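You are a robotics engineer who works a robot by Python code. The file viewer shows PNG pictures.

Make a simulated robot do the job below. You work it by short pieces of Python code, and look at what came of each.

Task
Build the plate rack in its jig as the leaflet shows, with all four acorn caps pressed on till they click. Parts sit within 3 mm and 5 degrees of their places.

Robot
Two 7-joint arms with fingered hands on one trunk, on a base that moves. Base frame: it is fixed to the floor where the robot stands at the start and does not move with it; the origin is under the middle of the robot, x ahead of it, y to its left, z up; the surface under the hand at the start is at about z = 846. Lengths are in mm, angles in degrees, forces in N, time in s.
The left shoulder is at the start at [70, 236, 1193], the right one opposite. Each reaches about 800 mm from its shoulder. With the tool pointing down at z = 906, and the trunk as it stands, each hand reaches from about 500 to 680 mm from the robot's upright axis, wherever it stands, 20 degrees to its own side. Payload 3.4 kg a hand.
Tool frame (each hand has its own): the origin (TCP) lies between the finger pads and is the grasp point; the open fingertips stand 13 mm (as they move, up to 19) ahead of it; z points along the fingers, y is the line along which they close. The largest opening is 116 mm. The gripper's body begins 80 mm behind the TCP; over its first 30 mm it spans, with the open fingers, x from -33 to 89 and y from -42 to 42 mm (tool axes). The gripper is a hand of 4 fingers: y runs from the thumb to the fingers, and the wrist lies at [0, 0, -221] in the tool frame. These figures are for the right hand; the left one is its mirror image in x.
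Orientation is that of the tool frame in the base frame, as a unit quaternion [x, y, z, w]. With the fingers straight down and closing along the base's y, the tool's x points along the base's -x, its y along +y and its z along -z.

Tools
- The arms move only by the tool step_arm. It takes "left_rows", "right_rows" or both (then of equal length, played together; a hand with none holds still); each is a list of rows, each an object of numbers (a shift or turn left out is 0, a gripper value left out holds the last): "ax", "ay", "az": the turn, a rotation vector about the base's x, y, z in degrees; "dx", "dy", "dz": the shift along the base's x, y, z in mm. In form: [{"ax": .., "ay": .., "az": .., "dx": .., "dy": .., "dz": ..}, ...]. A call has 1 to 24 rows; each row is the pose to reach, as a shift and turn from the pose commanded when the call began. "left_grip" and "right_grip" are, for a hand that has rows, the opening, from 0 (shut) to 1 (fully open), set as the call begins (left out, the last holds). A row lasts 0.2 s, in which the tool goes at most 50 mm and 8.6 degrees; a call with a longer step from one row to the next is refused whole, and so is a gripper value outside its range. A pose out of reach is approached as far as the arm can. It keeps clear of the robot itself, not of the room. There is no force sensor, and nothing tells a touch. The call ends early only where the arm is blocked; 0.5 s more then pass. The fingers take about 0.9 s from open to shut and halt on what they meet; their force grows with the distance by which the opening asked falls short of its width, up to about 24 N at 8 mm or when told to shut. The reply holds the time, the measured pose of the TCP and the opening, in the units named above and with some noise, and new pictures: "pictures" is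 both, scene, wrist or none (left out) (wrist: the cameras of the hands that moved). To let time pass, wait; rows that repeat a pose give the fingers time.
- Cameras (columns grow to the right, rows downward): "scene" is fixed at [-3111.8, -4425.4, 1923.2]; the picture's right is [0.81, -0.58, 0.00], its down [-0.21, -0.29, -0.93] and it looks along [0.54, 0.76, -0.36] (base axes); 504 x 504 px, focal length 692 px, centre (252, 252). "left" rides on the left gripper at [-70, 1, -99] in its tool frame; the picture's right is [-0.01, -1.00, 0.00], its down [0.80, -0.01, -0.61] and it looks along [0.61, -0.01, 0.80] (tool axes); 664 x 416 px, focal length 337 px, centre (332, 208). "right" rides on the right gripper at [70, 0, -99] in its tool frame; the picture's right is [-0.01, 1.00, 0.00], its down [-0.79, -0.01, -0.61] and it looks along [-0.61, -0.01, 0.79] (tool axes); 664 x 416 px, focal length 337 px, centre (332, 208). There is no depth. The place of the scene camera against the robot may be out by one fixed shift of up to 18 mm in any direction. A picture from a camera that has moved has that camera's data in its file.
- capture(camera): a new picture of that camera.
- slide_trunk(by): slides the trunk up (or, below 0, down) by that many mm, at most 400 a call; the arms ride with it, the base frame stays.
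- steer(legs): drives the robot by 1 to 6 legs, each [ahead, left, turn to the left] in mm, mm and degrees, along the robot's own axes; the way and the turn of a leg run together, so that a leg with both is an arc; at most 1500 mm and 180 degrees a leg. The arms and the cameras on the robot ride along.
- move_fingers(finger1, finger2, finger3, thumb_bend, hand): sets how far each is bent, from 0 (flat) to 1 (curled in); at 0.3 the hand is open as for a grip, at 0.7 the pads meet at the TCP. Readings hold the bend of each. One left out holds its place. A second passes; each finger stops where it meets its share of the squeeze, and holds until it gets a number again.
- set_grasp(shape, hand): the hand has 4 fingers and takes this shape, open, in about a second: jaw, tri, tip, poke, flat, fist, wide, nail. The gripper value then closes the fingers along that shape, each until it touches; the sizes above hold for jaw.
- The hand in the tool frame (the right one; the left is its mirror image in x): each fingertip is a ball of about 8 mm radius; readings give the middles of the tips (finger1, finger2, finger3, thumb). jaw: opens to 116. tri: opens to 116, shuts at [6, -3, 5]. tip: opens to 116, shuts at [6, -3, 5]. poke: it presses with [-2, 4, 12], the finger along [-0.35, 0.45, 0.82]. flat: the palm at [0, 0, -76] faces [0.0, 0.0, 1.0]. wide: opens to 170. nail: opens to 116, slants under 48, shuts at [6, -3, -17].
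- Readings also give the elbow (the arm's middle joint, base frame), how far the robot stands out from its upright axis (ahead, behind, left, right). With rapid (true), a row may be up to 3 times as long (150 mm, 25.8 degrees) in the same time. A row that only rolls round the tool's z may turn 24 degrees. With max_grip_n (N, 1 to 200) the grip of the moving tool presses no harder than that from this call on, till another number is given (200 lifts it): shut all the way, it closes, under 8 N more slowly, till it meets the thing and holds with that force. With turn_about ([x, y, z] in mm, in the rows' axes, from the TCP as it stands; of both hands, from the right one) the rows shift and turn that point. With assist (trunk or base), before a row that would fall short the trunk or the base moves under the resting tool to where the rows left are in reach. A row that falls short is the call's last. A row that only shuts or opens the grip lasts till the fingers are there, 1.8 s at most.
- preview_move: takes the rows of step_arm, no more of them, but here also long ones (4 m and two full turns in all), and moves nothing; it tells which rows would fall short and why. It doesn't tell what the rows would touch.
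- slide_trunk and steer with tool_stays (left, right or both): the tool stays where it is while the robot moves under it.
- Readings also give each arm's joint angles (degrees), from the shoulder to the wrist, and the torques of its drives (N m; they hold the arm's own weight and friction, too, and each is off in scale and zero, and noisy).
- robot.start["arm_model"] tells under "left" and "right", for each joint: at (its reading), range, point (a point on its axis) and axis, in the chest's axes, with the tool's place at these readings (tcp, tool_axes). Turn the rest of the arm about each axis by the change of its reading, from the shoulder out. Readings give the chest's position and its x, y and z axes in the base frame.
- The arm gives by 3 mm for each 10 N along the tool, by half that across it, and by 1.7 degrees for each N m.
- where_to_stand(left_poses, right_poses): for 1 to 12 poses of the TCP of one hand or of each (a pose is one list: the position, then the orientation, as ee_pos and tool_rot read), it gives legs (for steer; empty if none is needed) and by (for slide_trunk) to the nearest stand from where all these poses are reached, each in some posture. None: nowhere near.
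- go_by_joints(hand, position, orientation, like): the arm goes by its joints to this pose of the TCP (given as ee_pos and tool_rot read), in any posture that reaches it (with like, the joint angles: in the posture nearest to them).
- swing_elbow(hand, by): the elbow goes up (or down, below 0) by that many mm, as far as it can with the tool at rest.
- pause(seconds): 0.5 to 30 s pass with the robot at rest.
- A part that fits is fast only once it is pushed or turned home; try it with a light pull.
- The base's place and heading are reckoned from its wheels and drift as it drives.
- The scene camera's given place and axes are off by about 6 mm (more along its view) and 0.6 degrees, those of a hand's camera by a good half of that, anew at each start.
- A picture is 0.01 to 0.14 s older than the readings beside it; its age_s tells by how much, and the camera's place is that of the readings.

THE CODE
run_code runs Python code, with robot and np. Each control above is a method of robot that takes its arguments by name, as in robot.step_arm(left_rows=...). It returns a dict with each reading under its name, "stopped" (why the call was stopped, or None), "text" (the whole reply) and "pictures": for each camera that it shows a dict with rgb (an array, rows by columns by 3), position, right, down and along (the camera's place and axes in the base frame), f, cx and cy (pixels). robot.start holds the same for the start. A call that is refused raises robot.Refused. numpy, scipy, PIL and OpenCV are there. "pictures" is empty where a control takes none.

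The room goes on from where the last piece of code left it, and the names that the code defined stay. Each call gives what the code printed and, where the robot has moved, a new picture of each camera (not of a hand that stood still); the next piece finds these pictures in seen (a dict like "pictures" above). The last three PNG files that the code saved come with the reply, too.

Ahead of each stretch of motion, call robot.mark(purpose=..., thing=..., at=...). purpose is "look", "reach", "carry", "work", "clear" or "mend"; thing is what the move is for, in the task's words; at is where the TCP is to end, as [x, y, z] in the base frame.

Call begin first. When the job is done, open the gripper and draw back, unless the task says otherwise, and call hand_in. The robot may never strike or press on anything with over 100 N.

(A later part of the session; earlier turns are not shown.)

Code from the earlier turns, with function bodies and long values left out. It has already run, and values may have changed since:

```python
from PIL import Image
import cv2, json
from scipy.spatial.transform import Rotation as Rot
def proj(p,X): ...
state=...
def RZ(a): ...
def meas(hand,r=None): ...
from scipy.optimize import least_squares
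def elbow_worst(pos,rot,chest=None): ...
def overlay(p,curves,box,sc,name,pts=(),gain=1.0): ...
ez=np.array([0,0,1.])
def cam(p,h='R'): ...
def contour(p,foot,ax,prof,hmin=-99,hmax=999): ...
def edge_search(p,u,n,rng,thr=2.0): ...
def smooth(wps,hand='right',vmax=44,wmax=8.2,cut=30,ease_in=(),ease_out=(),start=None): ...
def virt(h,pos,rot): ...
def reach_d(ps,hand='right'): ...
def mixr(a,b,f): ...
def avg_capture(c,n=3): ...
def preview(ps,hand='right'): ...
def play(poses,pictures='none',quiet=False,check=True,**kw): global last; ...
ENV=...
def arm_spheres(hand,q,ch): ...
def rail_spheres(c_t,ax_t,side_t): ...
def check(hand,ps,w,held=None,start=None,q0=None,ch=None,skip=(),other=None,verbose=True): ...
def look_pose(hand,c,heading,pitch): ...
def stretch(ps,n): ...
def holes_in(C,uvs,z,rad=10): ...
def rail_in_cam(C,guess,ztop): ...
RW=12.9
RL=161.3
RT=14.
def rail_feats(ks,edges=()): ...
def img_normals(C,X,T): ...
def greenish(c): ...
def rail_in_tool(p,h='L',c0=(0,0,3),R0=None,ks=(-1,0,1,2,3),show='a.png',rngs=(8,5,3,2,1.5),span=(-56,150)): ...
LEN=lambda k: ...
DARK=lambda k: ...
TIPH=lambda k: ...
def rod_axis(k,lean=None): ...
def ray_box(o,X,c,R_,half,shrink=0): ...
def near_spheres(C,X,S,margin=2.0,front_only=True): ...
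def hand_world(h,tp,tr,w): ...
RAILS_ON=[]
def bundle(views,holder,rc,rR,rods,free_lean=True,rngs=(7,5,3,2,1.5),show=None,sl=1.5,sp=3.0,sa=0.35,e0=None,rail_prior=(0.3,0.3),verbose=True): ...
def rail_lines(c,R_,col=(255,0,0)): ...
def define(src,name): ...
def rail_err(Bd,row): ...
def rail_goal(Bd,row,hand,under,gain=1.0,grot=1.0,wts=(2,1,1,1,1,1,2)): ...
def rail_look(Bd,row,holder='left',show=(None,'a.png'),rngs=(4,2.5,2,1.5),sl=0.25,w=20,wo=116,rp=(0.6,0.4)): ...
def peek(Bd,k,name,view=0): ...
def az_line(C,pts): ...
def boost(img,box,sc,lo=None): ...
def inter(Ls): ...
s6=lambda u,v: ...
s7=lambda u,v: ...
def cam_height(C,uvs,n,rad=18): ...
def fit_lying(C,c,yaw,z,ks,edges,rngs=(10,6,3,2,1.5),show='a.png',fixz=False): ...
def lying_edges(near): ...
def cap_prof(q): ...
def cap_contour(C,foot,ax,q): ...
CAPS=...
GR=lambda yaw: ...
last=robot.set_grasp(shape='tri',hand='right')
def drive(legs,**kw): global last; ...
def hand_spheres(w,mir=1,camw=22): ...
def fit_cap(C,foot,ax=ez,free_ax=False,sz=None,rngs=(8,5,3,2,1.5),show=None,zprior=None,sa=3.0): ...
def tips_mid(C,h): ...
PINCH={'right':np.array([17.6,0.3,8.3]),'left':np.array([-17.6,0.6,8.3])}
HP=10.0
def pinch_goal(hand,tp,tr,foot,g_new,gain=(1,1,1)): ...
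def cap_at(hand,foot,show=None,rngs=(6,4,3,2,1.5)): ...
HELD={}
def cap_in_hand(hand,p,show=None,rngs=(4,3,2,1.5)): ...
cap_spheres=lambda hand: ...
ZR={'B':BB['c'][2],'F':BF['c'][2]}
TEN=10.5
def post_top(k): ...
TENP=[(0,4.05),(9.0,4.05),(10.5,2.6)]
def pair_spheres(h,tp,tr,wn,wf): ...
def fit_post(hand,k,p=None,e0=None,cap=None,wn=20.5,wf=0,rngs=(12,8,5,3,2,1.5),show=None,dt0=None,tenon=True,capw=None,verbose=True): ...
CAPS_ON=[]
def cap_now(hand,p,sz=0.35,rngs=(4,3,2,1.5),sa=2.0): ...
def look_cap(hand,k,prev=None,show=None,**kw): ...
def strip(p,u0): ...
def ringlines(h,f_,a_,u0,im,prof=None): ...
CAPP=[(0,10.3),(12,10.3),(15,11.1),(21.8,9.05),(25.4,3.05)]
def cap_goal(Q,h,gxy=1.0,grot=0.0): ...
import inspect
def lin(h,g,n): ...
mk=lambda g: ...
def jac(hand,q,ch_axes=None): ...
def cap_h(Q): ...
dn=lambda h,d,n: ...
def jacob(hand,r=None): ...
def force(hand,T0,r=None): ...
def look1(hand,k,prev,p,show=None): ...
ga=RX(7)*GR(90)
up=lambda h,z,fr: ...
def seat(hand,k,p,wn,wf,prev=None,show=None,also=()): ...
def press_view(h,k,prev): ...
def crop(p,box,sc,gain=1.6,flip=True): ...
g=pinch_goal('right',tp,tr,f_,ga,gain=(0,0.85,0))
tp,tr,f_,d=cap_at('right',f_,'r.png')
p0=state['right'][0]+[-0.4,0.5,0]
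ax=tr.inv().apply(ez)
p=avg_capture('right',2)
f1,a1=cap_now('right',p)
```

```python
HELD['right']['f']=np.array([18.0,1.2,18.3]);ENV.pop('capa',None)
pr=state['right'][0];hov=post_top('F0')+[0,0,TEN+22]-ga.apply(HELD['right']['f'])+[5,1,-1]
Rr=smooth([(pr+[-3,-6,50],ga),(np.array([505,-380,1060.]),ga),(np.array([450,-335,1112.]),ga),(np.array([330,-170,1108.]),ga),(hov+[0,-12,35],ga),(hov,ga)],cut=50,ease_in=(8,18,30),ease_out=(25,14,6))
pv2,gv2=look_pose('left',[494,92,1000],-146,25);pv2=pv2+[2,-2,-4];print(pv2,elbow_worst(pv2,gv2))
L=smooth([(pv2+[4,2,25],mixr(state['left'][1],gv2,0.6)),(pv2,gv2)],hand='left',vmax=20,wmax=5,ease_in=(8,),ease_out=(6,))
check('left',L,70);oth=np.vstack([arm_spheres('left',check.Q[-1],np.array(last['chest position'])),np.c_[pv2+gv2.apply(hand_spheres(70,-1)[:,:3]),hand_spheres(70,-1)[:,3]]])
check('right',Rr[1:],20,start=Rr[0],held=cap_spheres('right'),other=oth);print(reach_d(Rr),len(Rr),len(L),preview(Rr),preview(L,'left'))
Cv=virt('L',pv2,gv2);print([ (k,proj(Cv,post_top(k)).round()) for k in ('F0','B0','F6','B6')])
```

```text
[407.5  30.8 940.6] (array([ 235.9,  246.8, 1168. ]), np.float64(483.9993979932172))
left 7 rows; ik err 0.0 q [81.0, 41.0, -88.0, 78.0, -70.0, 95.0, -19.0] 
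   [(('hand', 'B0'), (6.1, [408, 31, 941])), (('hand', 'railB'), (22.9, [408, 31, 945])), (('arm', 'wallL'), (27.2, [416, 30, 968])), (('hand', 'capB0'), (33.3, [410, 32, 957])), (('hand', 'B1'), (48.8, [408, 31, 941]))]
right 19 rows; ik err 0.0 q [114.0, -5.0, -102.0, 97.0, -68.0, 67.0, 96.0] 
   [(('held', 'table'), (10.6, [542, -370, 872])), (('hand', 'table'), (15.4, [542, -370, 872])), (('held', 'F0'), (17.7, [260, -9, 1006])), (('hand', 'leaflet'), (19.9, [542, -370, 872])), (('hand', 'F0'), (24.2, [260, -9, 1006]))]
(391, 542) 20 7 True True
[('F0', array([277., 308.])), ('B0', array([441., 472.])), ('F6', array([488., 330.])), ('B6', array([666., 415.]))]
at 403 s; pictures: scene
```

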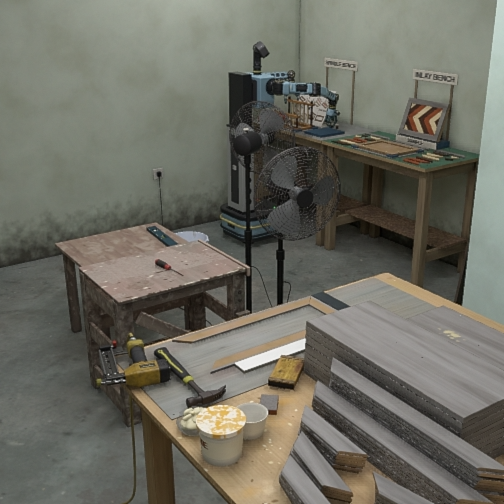

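```python
pv2,gv2=look_pose('left',[506,102,1003],-149,25);pv2=pv2+[2,-2,-4]
L=smooth([(pv2+[3,2,25],mixr(state['left'][1],gv2,0.6)),(pv2,gv2)],hand='left',vmax=20,wmax=5,ease_in=(8,),ease_out=(6,))
assert check('left',L,70)>15
robot.mark(purpose='carry',thing='third acorn cap to the front left post',at=hov.tolist())
play({'right':Rr,'left':stretch(L,len(Rr))},left_grip=0.6,pictures='wrist')
QF=look_cap('right','F0',show='r.png')
```

```text
left 7 rows; ik err 0.0 q [82.0, 40.0, -88.0, 74.0, -70.0, 97.0, -24.0] 
   [(('hand', 'B0'), (20.6, [417, 46, 944])), (('arm', 'wallL'), (29.0, [422, 45, 968])), (('hand', 'railB'), (33.4, [417, 46, 944])), (('hand', 'leaflet'), (41.5, [417, 46, 944])), (('hand', 'capB0'), (44.2, [418, 46, 953]))]
right pos [ 257.5   -8.7 1008.6] err [-2.4  0.8  2.4] roterr [-0.11, 0.25, -0.15] w 9.7 J [115.8, -5.1, -102.9, 96.8, -65.8, 66.3, 95.4] stop None
left pos [413.   47.5 946.6] err [-3.5  2.   3. ] roterr [-0.04, 0.2, -0.08] w 68.7 J [84.0, 41.4, -89.5, 75.6, -68.6, 96.9, -24.0] stop None
right e [-0.83, 0.31, -2.01, -0.0, 0.0, 0.09] tenon off [0.12, -0.01] holes 0 tenon pts 8 tcp err [-5.2 -0.1 -0.5]
   cap foot - post [-0.83, 1.02, 30.98] tilt [-0.6, -0.3] in tool [-0.12, 0.42, 0.0] [0.2, 0.6, -0.0]
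at 408 s; pictures: scene, right, left, r.png
```

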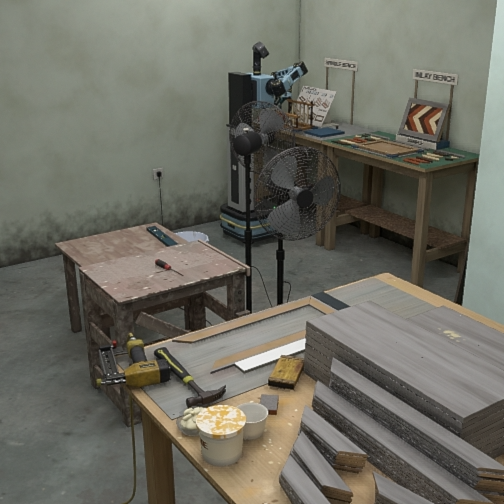

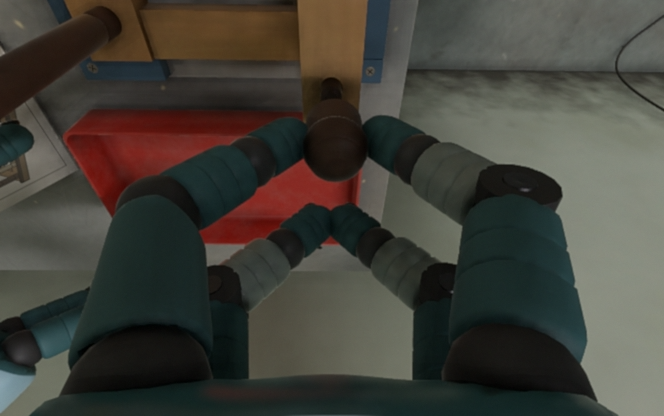

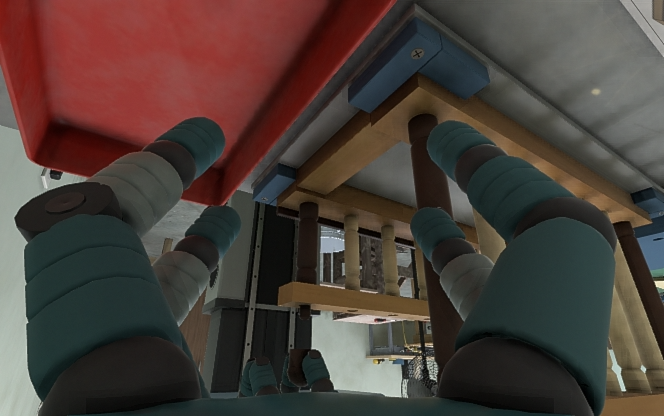

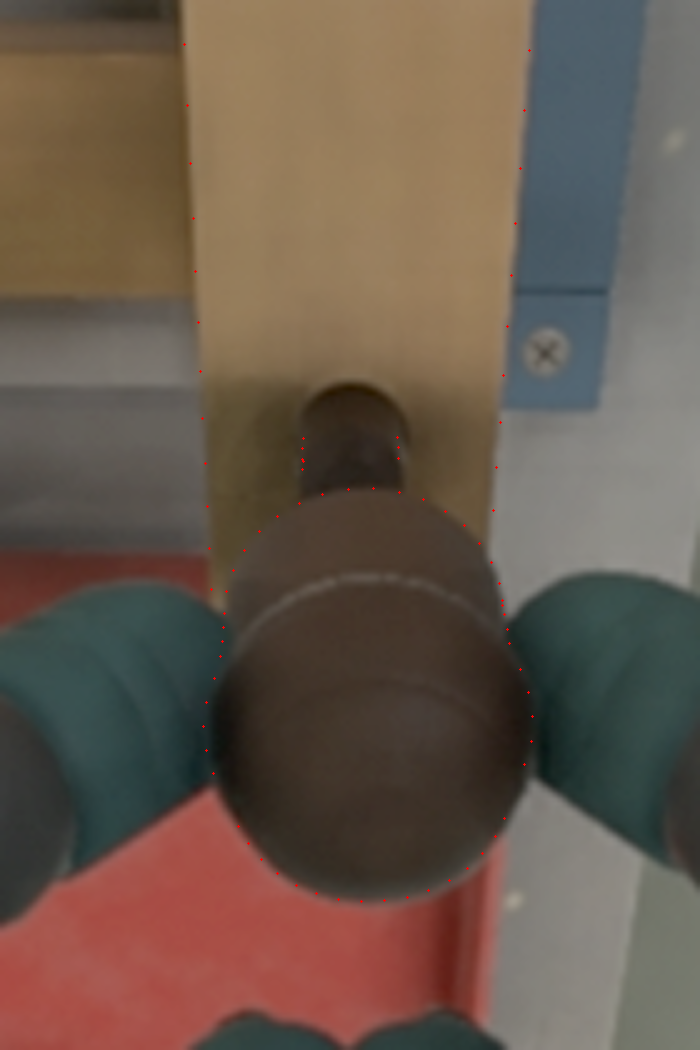

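```python
PS=avg_capture('left',6)
Image.fromarray(crop(PS,(250,270,350,400),8,gain=2.0)).save('l.png')
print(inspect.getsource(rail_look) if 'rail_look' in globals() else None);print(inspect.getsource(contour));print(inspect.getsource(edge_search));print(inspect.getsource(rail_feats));print(TENP,CAPP)
```

```text
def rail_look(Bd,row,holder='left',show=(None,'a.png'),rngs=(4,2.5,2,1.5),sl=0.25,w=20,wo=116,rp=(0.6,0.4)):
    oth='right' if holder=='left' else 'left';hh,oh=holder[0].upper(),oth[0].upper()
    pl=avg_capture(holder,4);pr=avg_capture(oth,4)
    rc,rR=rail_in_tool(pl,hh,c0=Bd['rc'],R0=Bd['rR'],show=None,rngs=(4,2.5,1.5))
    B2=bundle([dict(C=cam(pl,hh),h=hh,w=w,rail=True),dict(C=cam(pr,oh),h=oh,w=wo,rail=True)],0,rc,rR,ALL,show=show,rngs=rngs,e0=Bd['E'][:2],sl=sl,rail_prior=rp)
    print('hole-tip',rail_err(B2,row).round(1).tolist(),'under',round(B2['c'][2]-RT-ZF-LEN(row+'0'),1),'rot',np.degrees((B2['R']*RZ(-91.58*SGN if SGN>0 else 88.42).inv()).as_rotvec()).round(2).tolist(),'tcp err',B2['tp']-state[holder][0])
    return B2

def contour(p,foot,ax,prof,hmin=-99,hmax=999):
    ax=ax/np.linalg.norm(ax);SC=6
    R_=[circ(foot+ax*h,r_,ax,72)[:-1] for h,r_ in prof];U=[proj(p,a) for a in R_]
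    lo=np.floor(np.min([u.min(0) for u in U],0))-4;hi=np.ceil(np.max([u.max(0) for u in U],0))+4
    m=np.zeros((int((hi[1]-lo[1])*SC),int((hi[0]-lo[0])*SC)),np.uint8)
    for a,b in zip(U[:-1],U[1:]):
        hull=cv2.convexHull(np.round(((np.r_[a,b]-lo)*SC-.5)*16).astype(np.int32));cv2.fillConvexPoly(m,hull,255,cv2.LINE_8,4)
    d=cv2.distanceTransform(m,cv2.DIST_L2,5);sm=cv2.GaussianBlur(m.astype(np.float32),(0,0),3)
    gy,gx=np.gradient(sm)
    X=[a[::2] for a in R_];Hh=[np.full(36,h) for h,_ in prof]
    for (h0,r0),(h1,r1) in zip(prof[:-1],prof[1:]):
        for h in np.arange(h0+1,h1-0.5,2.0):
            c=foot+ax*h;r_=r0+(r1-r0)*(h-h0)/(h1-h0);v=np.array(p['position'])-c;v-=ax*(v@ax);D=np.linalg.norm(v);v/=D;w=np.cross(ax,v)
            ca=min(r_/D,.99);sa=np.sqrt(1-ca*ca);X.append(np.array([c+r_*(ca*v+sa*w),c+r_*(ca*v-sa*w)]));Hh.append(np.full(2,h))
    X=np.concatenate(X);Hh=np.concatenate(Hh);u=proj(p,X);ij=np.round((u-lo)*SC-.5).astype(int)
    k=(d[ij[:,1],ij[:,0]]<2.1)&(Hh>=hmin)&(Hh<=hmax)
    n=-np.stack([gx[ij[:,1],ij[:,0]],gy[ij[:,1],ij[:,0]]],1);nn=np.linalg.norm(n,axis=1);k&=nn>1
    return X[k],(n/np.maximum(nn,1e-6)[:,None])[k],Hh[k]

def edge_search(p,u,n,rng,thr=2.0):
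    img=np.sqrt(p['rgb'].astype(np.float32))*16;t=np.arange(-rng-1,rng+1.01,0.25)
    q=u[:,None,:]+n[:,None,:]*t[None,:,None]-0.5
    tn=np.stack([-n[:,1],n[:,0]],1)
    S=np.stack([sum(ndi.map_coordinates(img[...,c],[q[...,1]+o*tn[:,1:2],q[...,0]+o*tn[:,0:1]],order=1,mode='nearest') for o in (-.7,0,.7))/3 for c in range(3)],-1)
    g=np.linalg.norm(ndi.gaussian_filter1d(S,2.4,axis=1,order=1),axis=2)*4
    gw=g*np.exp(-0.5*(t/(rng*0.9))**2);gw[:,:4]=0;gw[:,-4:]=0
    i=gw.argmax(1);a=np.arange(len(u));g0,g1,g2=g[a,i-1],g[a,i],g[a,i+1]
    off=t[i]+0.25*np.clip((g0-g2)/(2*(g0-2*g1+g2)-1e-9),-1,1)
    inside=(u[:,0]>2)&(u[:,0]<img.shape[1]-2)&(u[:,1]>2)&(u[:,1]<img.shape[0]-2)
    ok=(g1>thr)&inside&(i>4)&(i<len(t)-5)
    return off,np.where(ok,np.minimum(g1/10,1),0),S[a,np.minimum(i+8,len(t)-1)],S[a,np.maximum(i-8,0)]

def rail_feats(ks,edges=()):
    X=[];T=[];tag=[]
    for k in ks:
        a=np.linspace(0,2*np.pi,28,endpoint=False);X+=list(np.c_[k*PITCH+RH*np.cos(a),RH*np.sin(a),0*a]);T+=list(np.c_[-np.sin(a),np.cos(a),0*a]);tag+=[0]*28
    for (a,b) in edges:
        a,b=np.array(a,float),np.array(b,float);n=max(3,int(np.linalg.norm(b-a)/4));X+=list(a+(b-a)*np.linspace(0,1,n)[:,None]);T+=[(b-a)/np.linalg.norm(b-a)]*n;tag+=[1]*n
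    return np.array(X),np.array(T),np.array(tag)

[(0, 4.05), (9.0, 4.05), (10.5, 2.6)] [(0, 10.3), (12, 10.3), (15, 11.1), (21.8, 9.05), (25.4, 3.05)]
at 408 s; pictures: l.png
```

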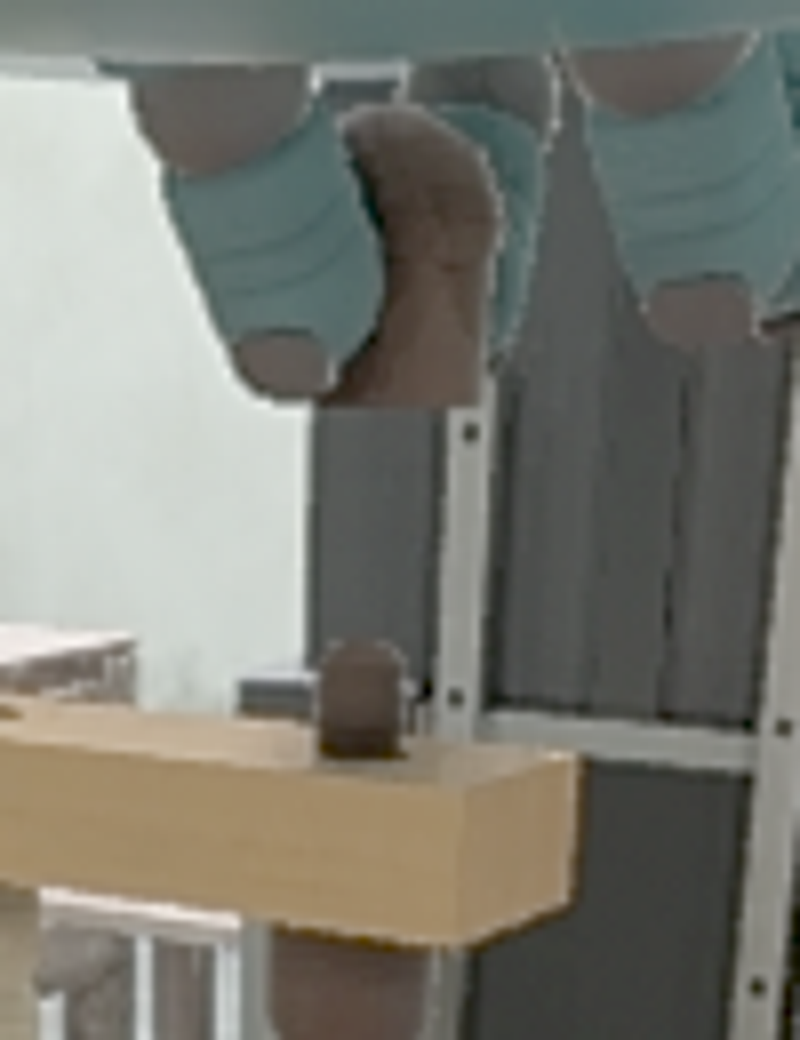

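```python
def shift_fit(C,X,n,rngs=(6,4,2.5,1.5),d0=(0,0),mask=None,wd=0.02):
    d=np.array(d0,float);u=proj(C,X)
    for rng in rngs:
        off,w,co,ci=edge_search(C,u+d,n,rng)
        if mask is not None: w=w*mask(co,ci)
        f=lambda x:np.r_[w*np.sign(n@x-off)*np.sqrt(np.log1p(((n@x-off)/(0.2*rng+0.1))**2)),x*wd]
        d=d+least_squares(f,np.zeros(2)).x
    return d
def rail_ref(C,k,d0=(0,0),rngs=(8,5,3,2,1.5)):
    """picture shift of the rail's end near post k"""
    c,R_=RAILS_ON[0 if k[0]=='F' else 1];R_=RZ(np.degrees(np.arctan2(*R_.apply([1,0,0])[1::-1])));c=np.r_[c[:2],ZR[k[0]]]
    s=np.sign(R_.inv().apply(post_top(k)-c)[0]);ol=R_.inv().apply(np.array(C['position'])-c);sy=np.sign(ol[1])
    ed=[([s*(RL-45),sy*RW,z],[s*(RL-2),sy*RW,z]) for z in (0,-RT)]*1+[([s*RL,y,-2],[s*RL,y,-RT+2]) for y in (RW,-RW)]*2+[([s*RL,-RW+2,z],[s*RL,RW-2,z]) for z in (0,-RT)]
    Xl,T_,tag=rail_feats([],ed);X=c+R_.apply(Xl);u,n=img_normals(C,X,R_.apply(T_));return shift_fit(C,X,n,rngs,d0),X
def side(k,foot,p=None,d0=(0,0),show='l.png',held=True,tenon=False,dc0=(0,0),box=(45,50,45,30)):
    C=cam(p or avg_capture('left',4),'L');d,XR=rail_ref(C,k,d0);T=post_top(k);pts=[proj(C,XR)+d]
    v=T-np.array(C['position']);lat=np.cross(v,ez);lat/=np.linalg.norm(lat);A=np.c_[proj(C,T+lat)-proj(C,T),proj(C,T+ez)-proj(C,T)];out={'d':d,'lat':lat,'C':C}
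    if tenon:
        X,n,hh=contour(C,T,ez,TENP,2.5,99);dt=shift_fit(C,X,n,(3,2,1.5),d);pts.append(proj(C,X)+dt);out['ten']=np.linalg.solve(A,dt-d);print('tenon (lateral, up)',out['ten'].round(2))
    if foot is not None:
        X,n,hh=contour(C,foot,ez,CAPP)
        if held: m=((X-foot)@lat>-1)&(hh<13);X,n=X[m],n[m]
        dc=shift_fit(C,X,n,(4,3,2,1.5),d+dc0);pts.append(proj(C,X)+dc);e=np.linalg.solve(A,dc-d)+[(foot-T)@lat,(foot-T)[2]];out['cap']=e;print('cap foot - post (lateral, up)',e.round(2),'lateral is',lat.round(2))
    u0=(proj(C,T)+d).round().astype(int);lo=u0-[box[0],box[3]];sc_=9;im=overlay(C,[],(*lo,u0[0]+box[2],u0[1]+box[1]+20),sc_,None,gain=1.9)
    for a in np.concatenate(pts): cv2.circle(im,tuple(np.round((a-lo)*sc_-.5).astype(int).tolist()),1,(255,0,0),-1)
    out['im']=im[::-1,::-1].copy()
    if show: Image.fromarray(out['im']).save(show)
    return out
S0=side('F0',QF['f'],PS,tenon=True);print(S0['d'])
```

```text
tenon (lateral, up) [-1.2 -0. ]
cap foot - post (lateral, up) [-0.2 30.5] lateral is [-0.5  0.9  0. ]
[-1.5  0.9]
at 408 s; pictures: l.png
```

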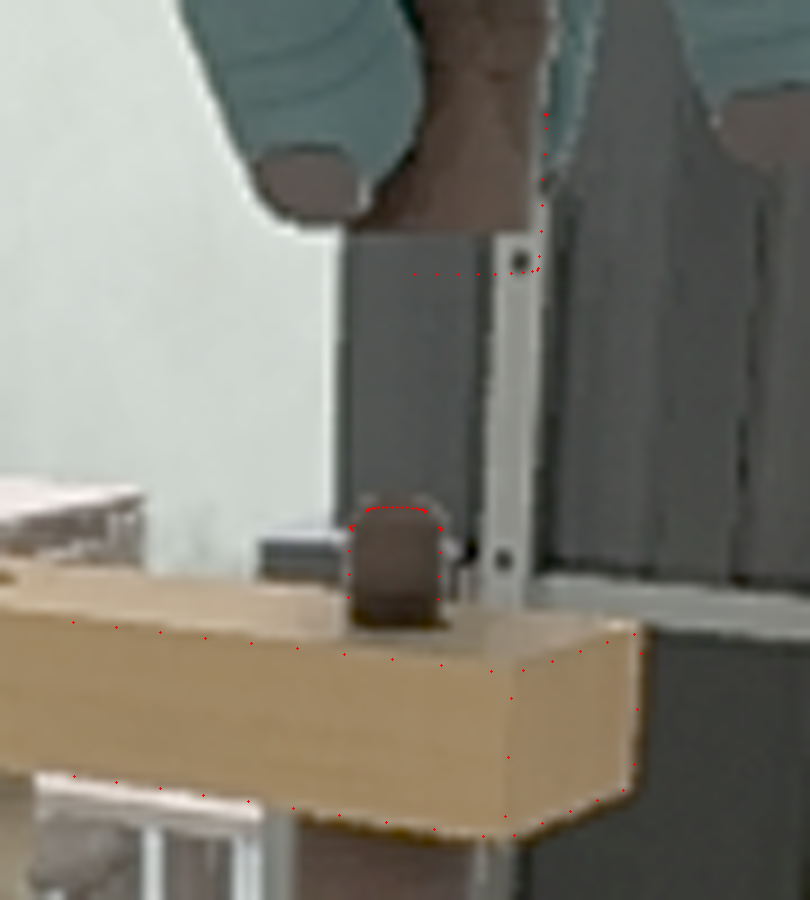

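```python
p0=state['right'][0];d=np.array([0.9,-0.5,-20.0]);robot.mark(purpose='carry',thing='third acorn cap onto the front left post',at=(p0+d).tolist())
play({'right':[(p0+d*t,ga) for t in (0.4,0.8,1)]})
QF=look_cap('right','F0',QF,show='r.png',tenon=False)
S1=side('F0',np.r_[QF['f'][:2],ZR['F']+13.5],d0=S0['d'],tenon=True)
```

```text
right pos [257.5 -10.9 986.8] err [-3.3 -0.9  0.6] roterr [-0.11, 0.25, -0.15] w 9.7 J [114.3, -5.7, -105.2, 97.5, -67.8, 63.8, 96.2] stop None
right e [-0.97, 0.03, -1.62, 0.01, 0.01, -0.01] tenon off [0.0, 0.0] holes 0 tenon pts 0 tcp err [-6.1 -0.4 -1.2]
   cap foot - post [-1.02, 0.11, 10.26] tilt [-0.3, 0.2] in tool [0.02, 0.56, -0.0] [-0.2, 0.3, 0.0]
tenon (lateral, up) [-1.1  0.6]
cap foot - post (lateral, up) [ 0.2 12.4] lateral is [-0.5  0.9  0. ]
at 409 s; pictures: scene, right, r.png, l.png
```

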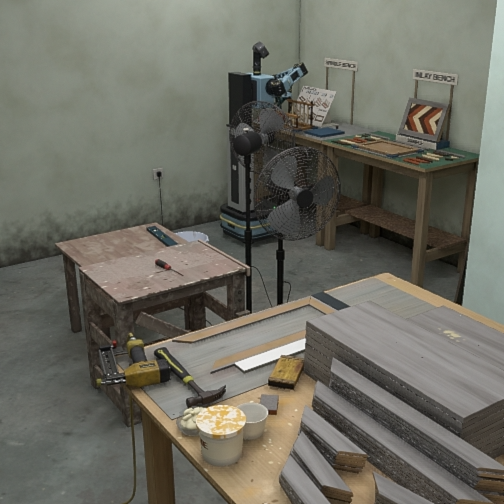

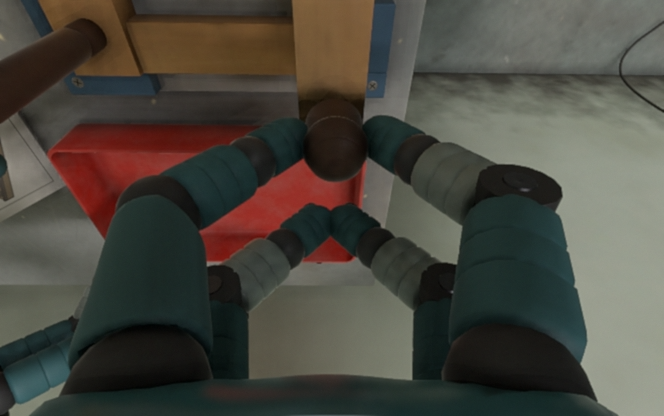

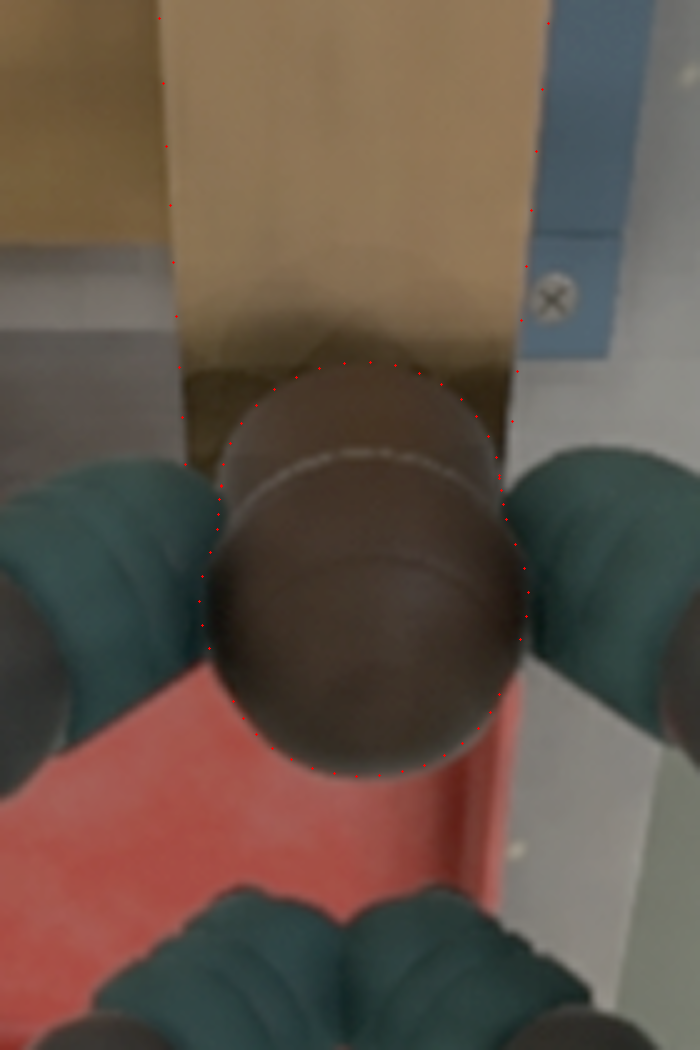

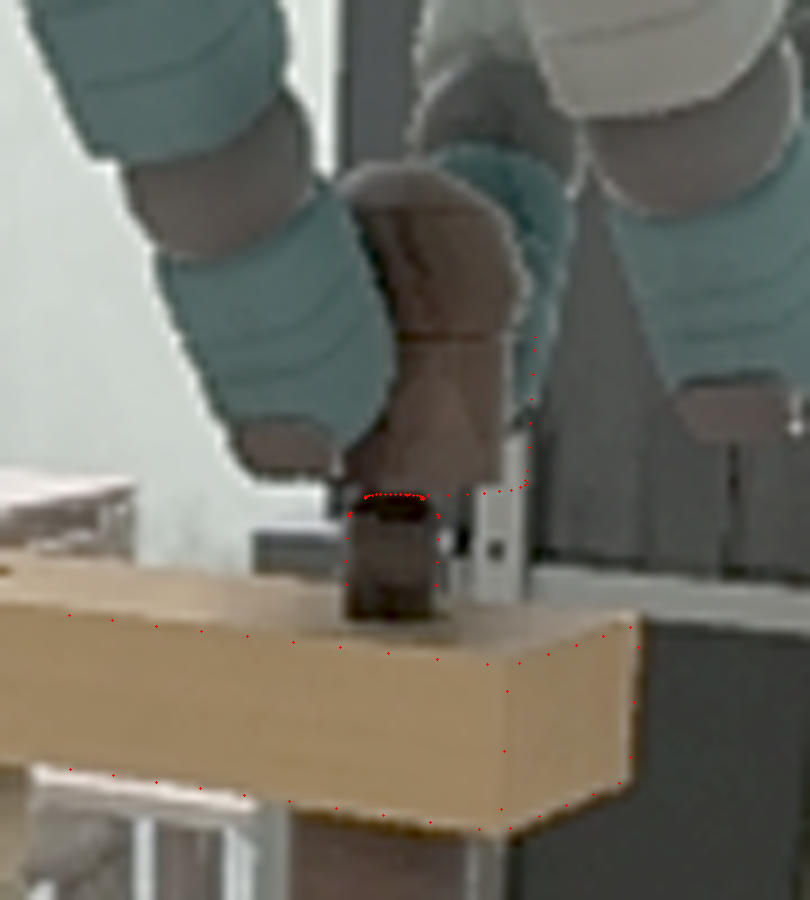

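```python
p0=state['right'][0]+[1.0,0.6,0];robot.mark(purpose='carry',thing='third acorn cap onto the front left post',at=(p0-[0,0,5]).tolist())
TR0=np.array(last['right_joint torques'])
play({'right':[(p0-[0,0,z],ga) for z in (0,1.5,3.3,5)]})
QF=look_cap('right','F0',QF,show='r.png',tenon=False);print(force('right',TR0))
BOX=(268,288,348,368)
def strip(p=None,sc=8): return crop(p or avg_capture('left',3),BOX,sc,gain=1.9)
SEQ=[strip()];Image.fromarray(SEQ[-1]).save('l.png')
```

```text
right pos [257.8  -9.3 981.6] err [-4.   0.1  0.4] roterr [-0.19, 0.17, -0.15] w 10.5 J [113.9, -6.1, -105.7, 97.2, -68.2, 63.4, 96.2] stop None
right e [-0.43, 0.01, -0.93, 0.01, 0.0, 0.0] tenon off [0.0, 0.0] holes 0 tenon pts 0 tcp err [-6.5 -0.1 -0.2]
   cap foot - post [0.08, 1.32, 6.33] tilt [0.0, -0.1] in tool [-0.27, 0.14, -0.0] [0.1, -0.1, -0.0]
[ 0.2 -0.4  1.4]
at 410 s; pictures: scene, right, r.png, l.png
```

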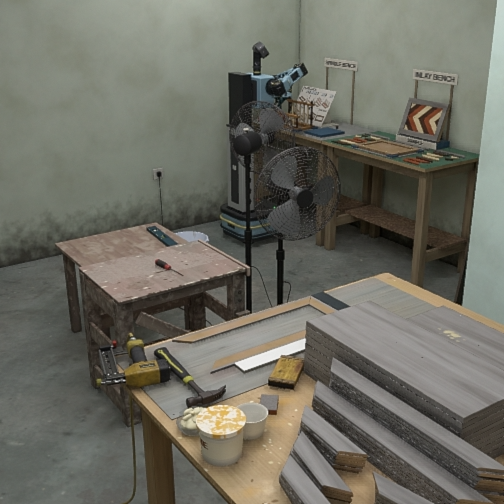

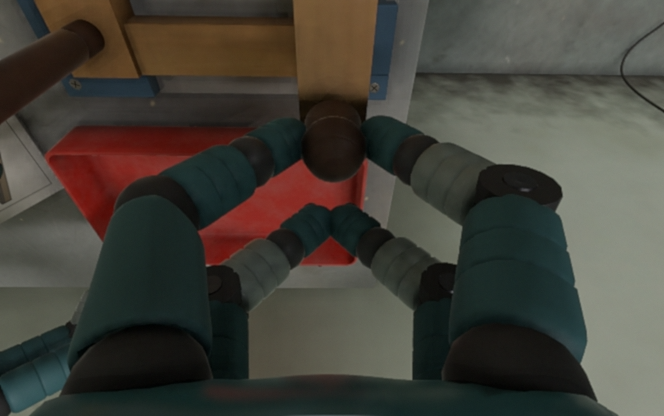

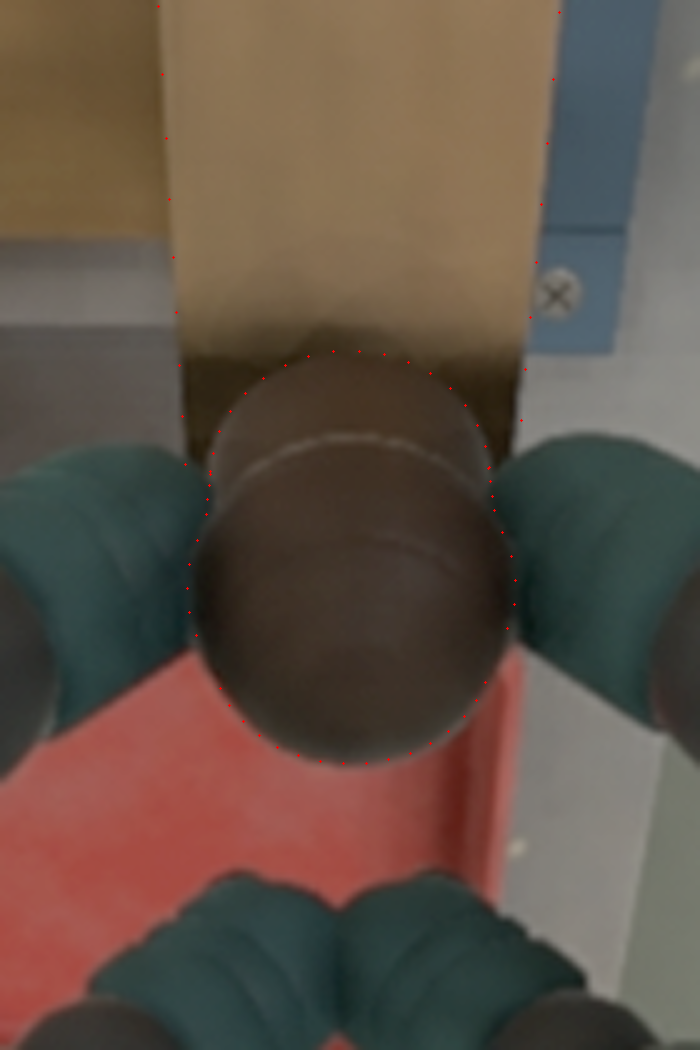

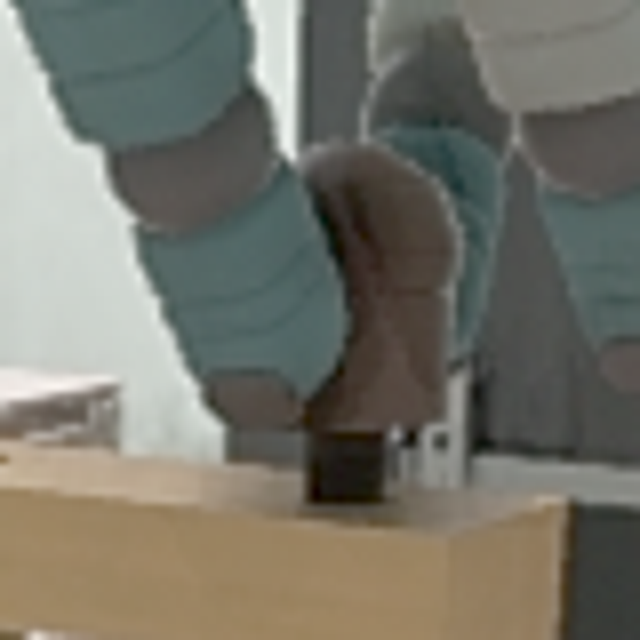

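```python
robot.mark(purpose='work',thing='press the front left acorn cap till it clicks',at=(state['right'][0]-[0,0,13]).tolist())
LOG=[]
for i,(d,n) in enumerate(((6.5,3),(3.2,2),(3.5,2))):
    play({'right':dn('right',d,n)},quiet=True,**(dict(max_grip_n=200,right_grip=0) if i==0 else {}))
    F=force('right',TR0);SEQ.append(strip(avg_capture('left',2)));print(d,F,meas('right')[0]-state['right'][0] if False else last['right_ee_pos'])
Image.fromarray(np.vstack([np.hstack(SEQ[:2]),np.hstack(SEQ[2:4])])).save('l.png')
```

```text
6.5 [ 0.1 -0.4  2.1] [258.7, -8.7, 975.8]
3.2 [-0.1 -0.6  7.7] [257.8, -10.4, 975.4]
3.5 [-0.3 -0.3 11.6] [258.5, -10.4, 974.0]
at 412 s; pictures: scene, right, l.png
```

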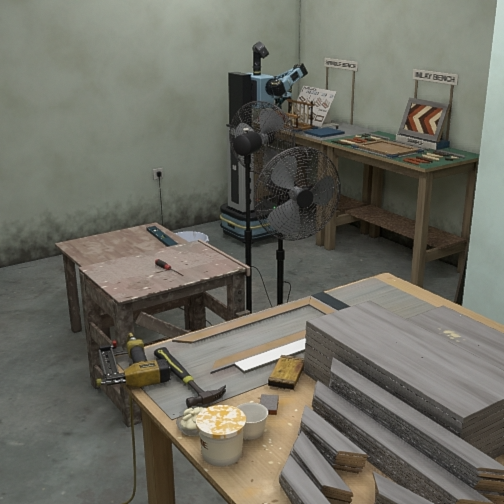

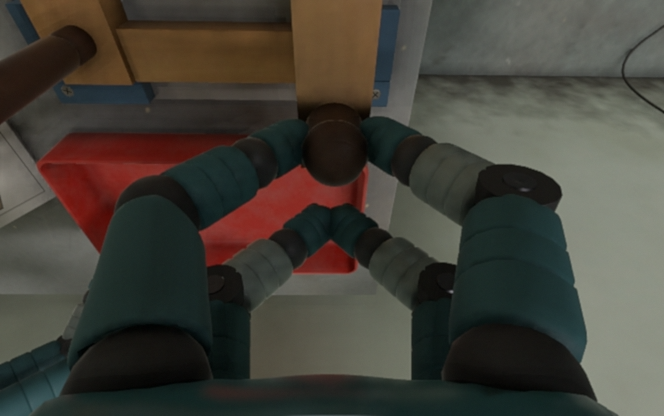

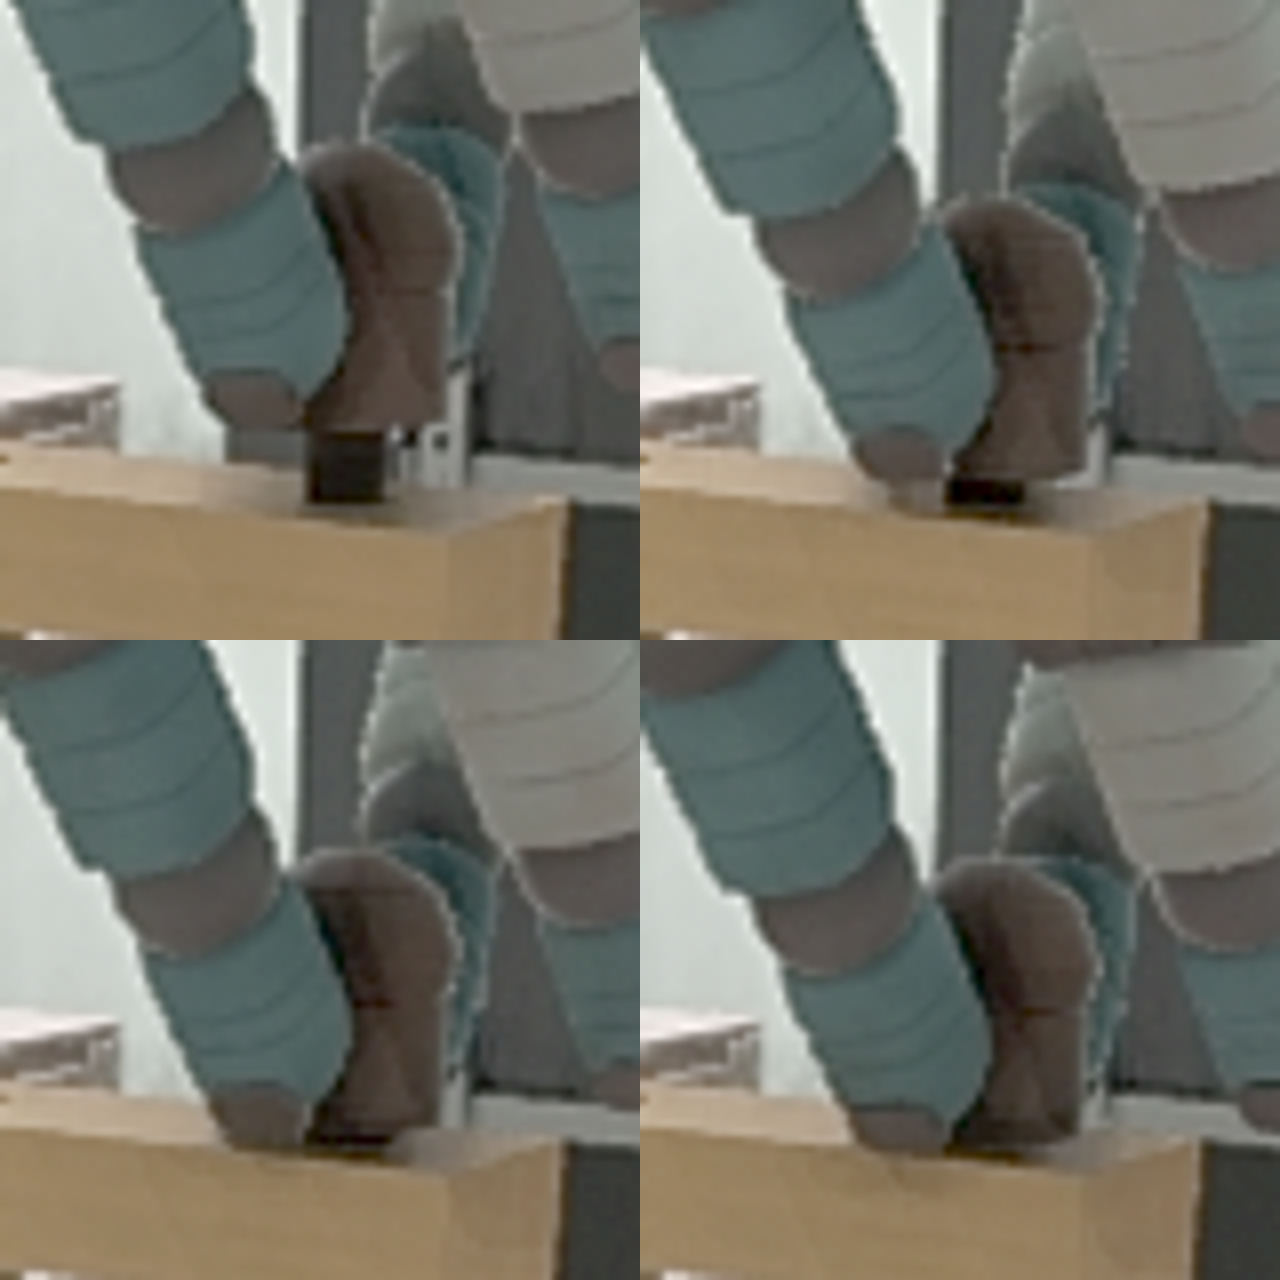

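```python
robot.mark(purpose='work',thing='press the front left acorn cap till it clicks',at=(state['right'][0]-[0,0,3]).tolist())
play({'right':dn('right',3.0,2)},quiet=True);print(force('right',TR0),last['right_ee_pos']);PA=avg_capture('left',2);SEQ.append(strip(PA))
robot.mark(purpose='work',thing='light pull on the front left acorn cap',at=(state['right'][0]+[0,0,10]).tolist())
play({'right':dn('right',-10.0,4)},quiet=True);print(force('right',TR0),last['right_ee_pos']);PB=avg_capture('left',2);SEQ.append(strip(PB))
Image.fromarray(np.hstack(SEQ[3:6])).save('l.png')
Image.fromarray(np.hstack([crop(P,(265,180,385,360),5,gain=1.9) for P in (PA,PB)])).save('both.png')
```

```text
[-0.3 -1.  18.7] [256.0, -10.3, 971.9]
[-0.   0.7 -2.4] [257.5, -10.3, 975.1]
at 414 s; pictures: scene, l.png, both.png
```

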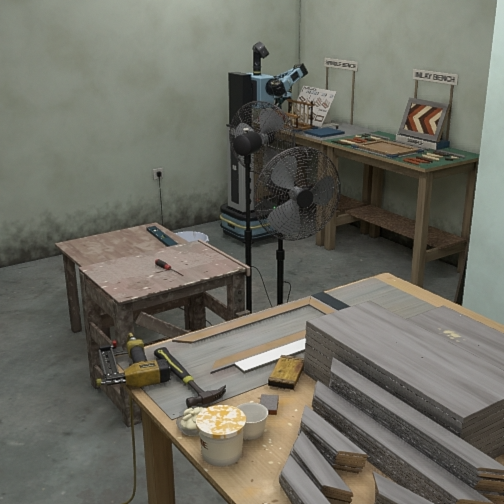

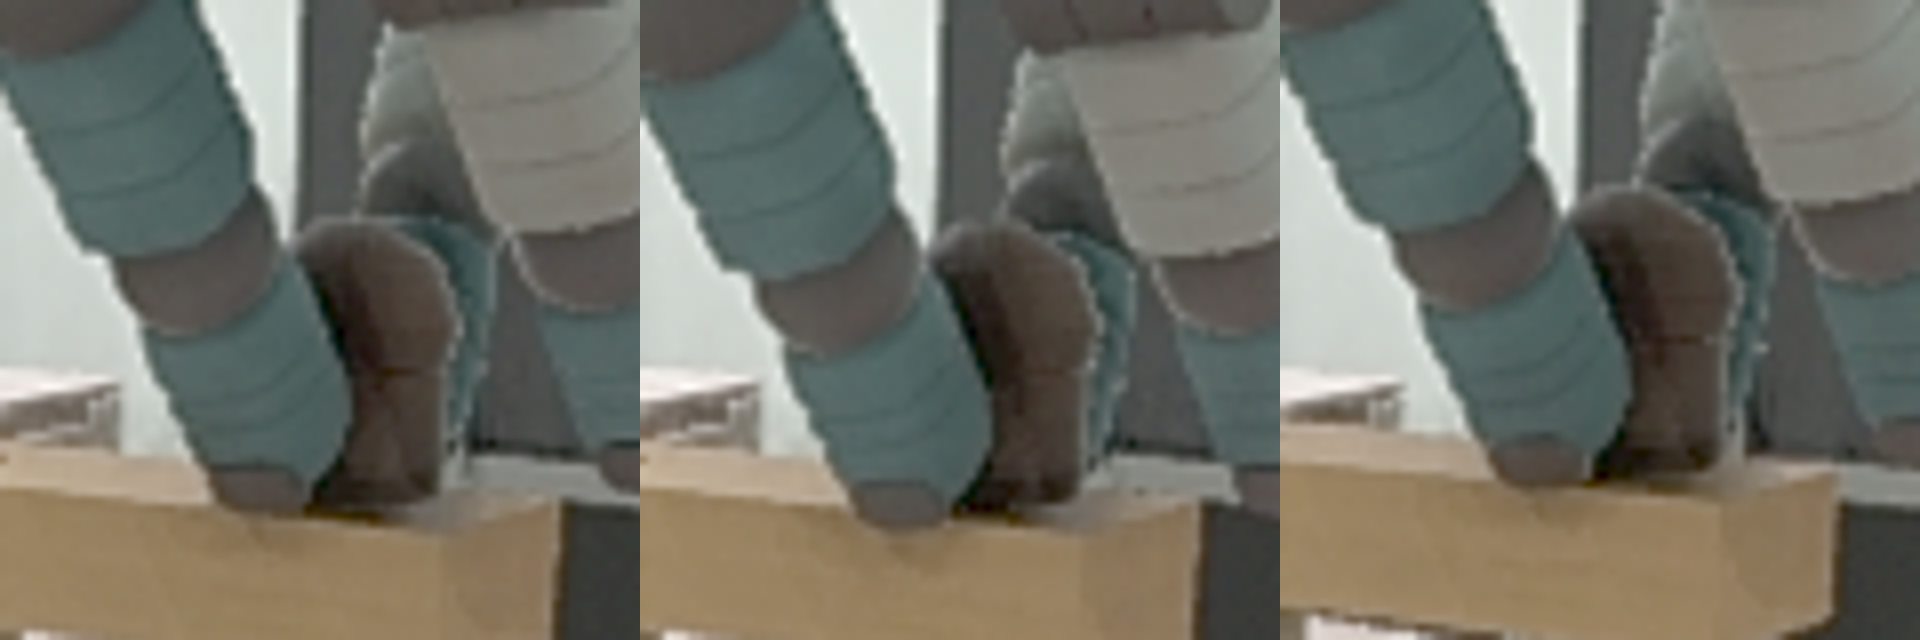

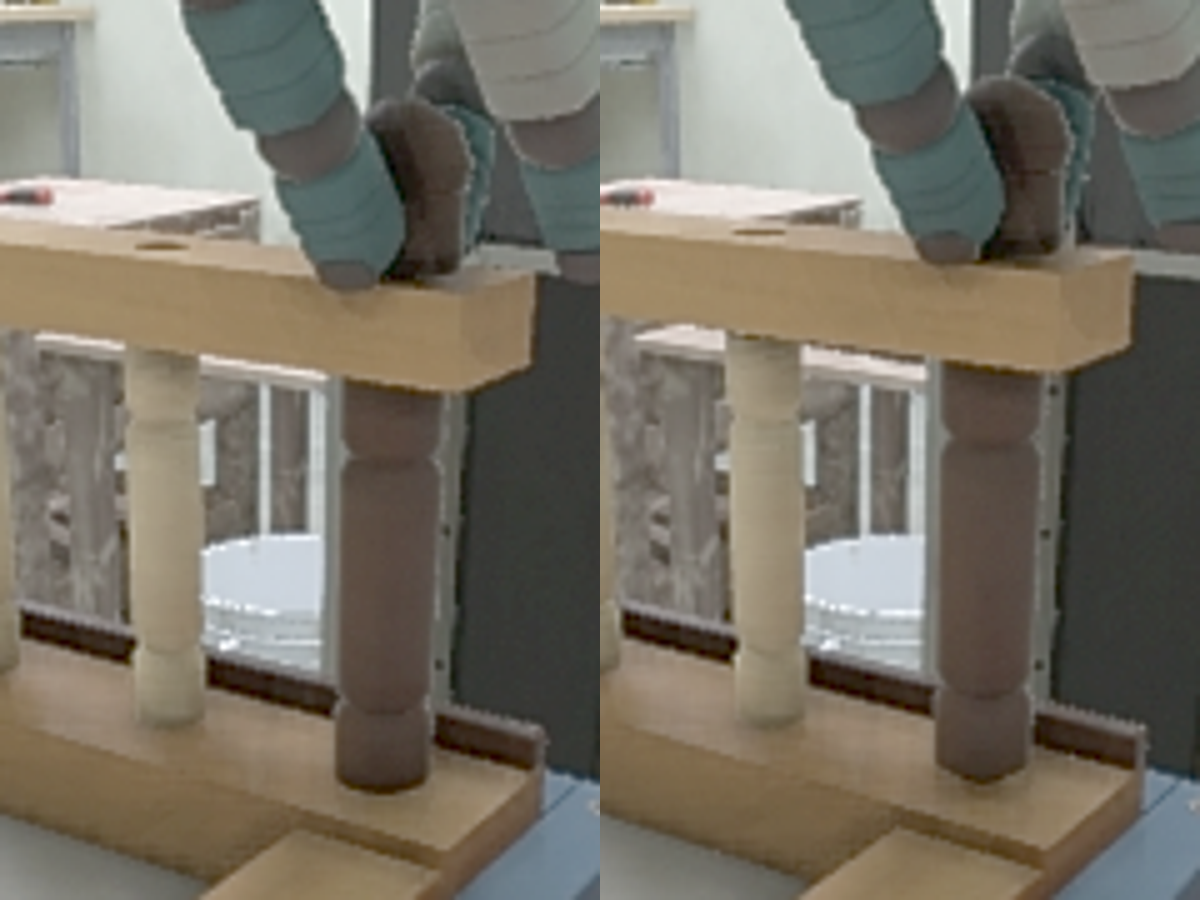

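```python
robot.mark(purpose='work',thing='set the front left post home again',at=(state['right'][0]-[0,0,7.5]).tolist())
play({'right':dn('right',7.5,3)},quiet=True);print(force('right',TR0),last['right_ee_pos']);PC=avg_capture('left',2)
Image.fromarray(np.hstack([crop(P,(265,180,385,360),5,gain=1.9) for P in (PA,PC)])).save('both.png')
(CAPS_ON.append if isinstance(CAPS_ON,list) else CAPS_ON.add)('F0');ENV['capF0']=(post_top('F0')+[0,0,12.7],np.array([11.1,11.1,12.7]),Rot.identity())
pb=CAPS['b']+[0,0,HP+34]-ga.apply(PINCH['right'])+[5,-1.5,-1]
pr=state['right'][0]+[0,0,3.5]
Rr=smooth([(pr+[0,0,55],ga),(np.array([320,-160,1108.]),ga),(np.array([455,-360,1108.]),ga),(pb+[-20,5,90],ga),(pb,ga)],cut=50,ease_in=(4,14,28),ease_out=(25,12),start=(pr,ga))
check('right',Rr[3:],36,start=Rr[2]);print(reach_d(Rr),len(Rr),preview(Rr))
```

```text
[ 0.1 -0.6  9.6] [257.8, -10.4, 971.9]
right 17 rows; ik err 0.0 q [89.0, 29.0, -109.0, 43.0, -69.0, 74.0, 11.0] 
   [(('hand', 'capb'), (12.1, [555, -421, 891])), (('hand', 'capF0'), (22.1, [265, -17, 1021])), (('hand', 'capB6'), (33.4, [407, -288, 1108])), (('hand', 'table'), (34.3, [555, -421, 891])), (('hand', 'F0'), (39.5, [265, -17, 1021]))]
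(391, 557) 20 True
at 415 s; pictures: scene, right, both.png
```

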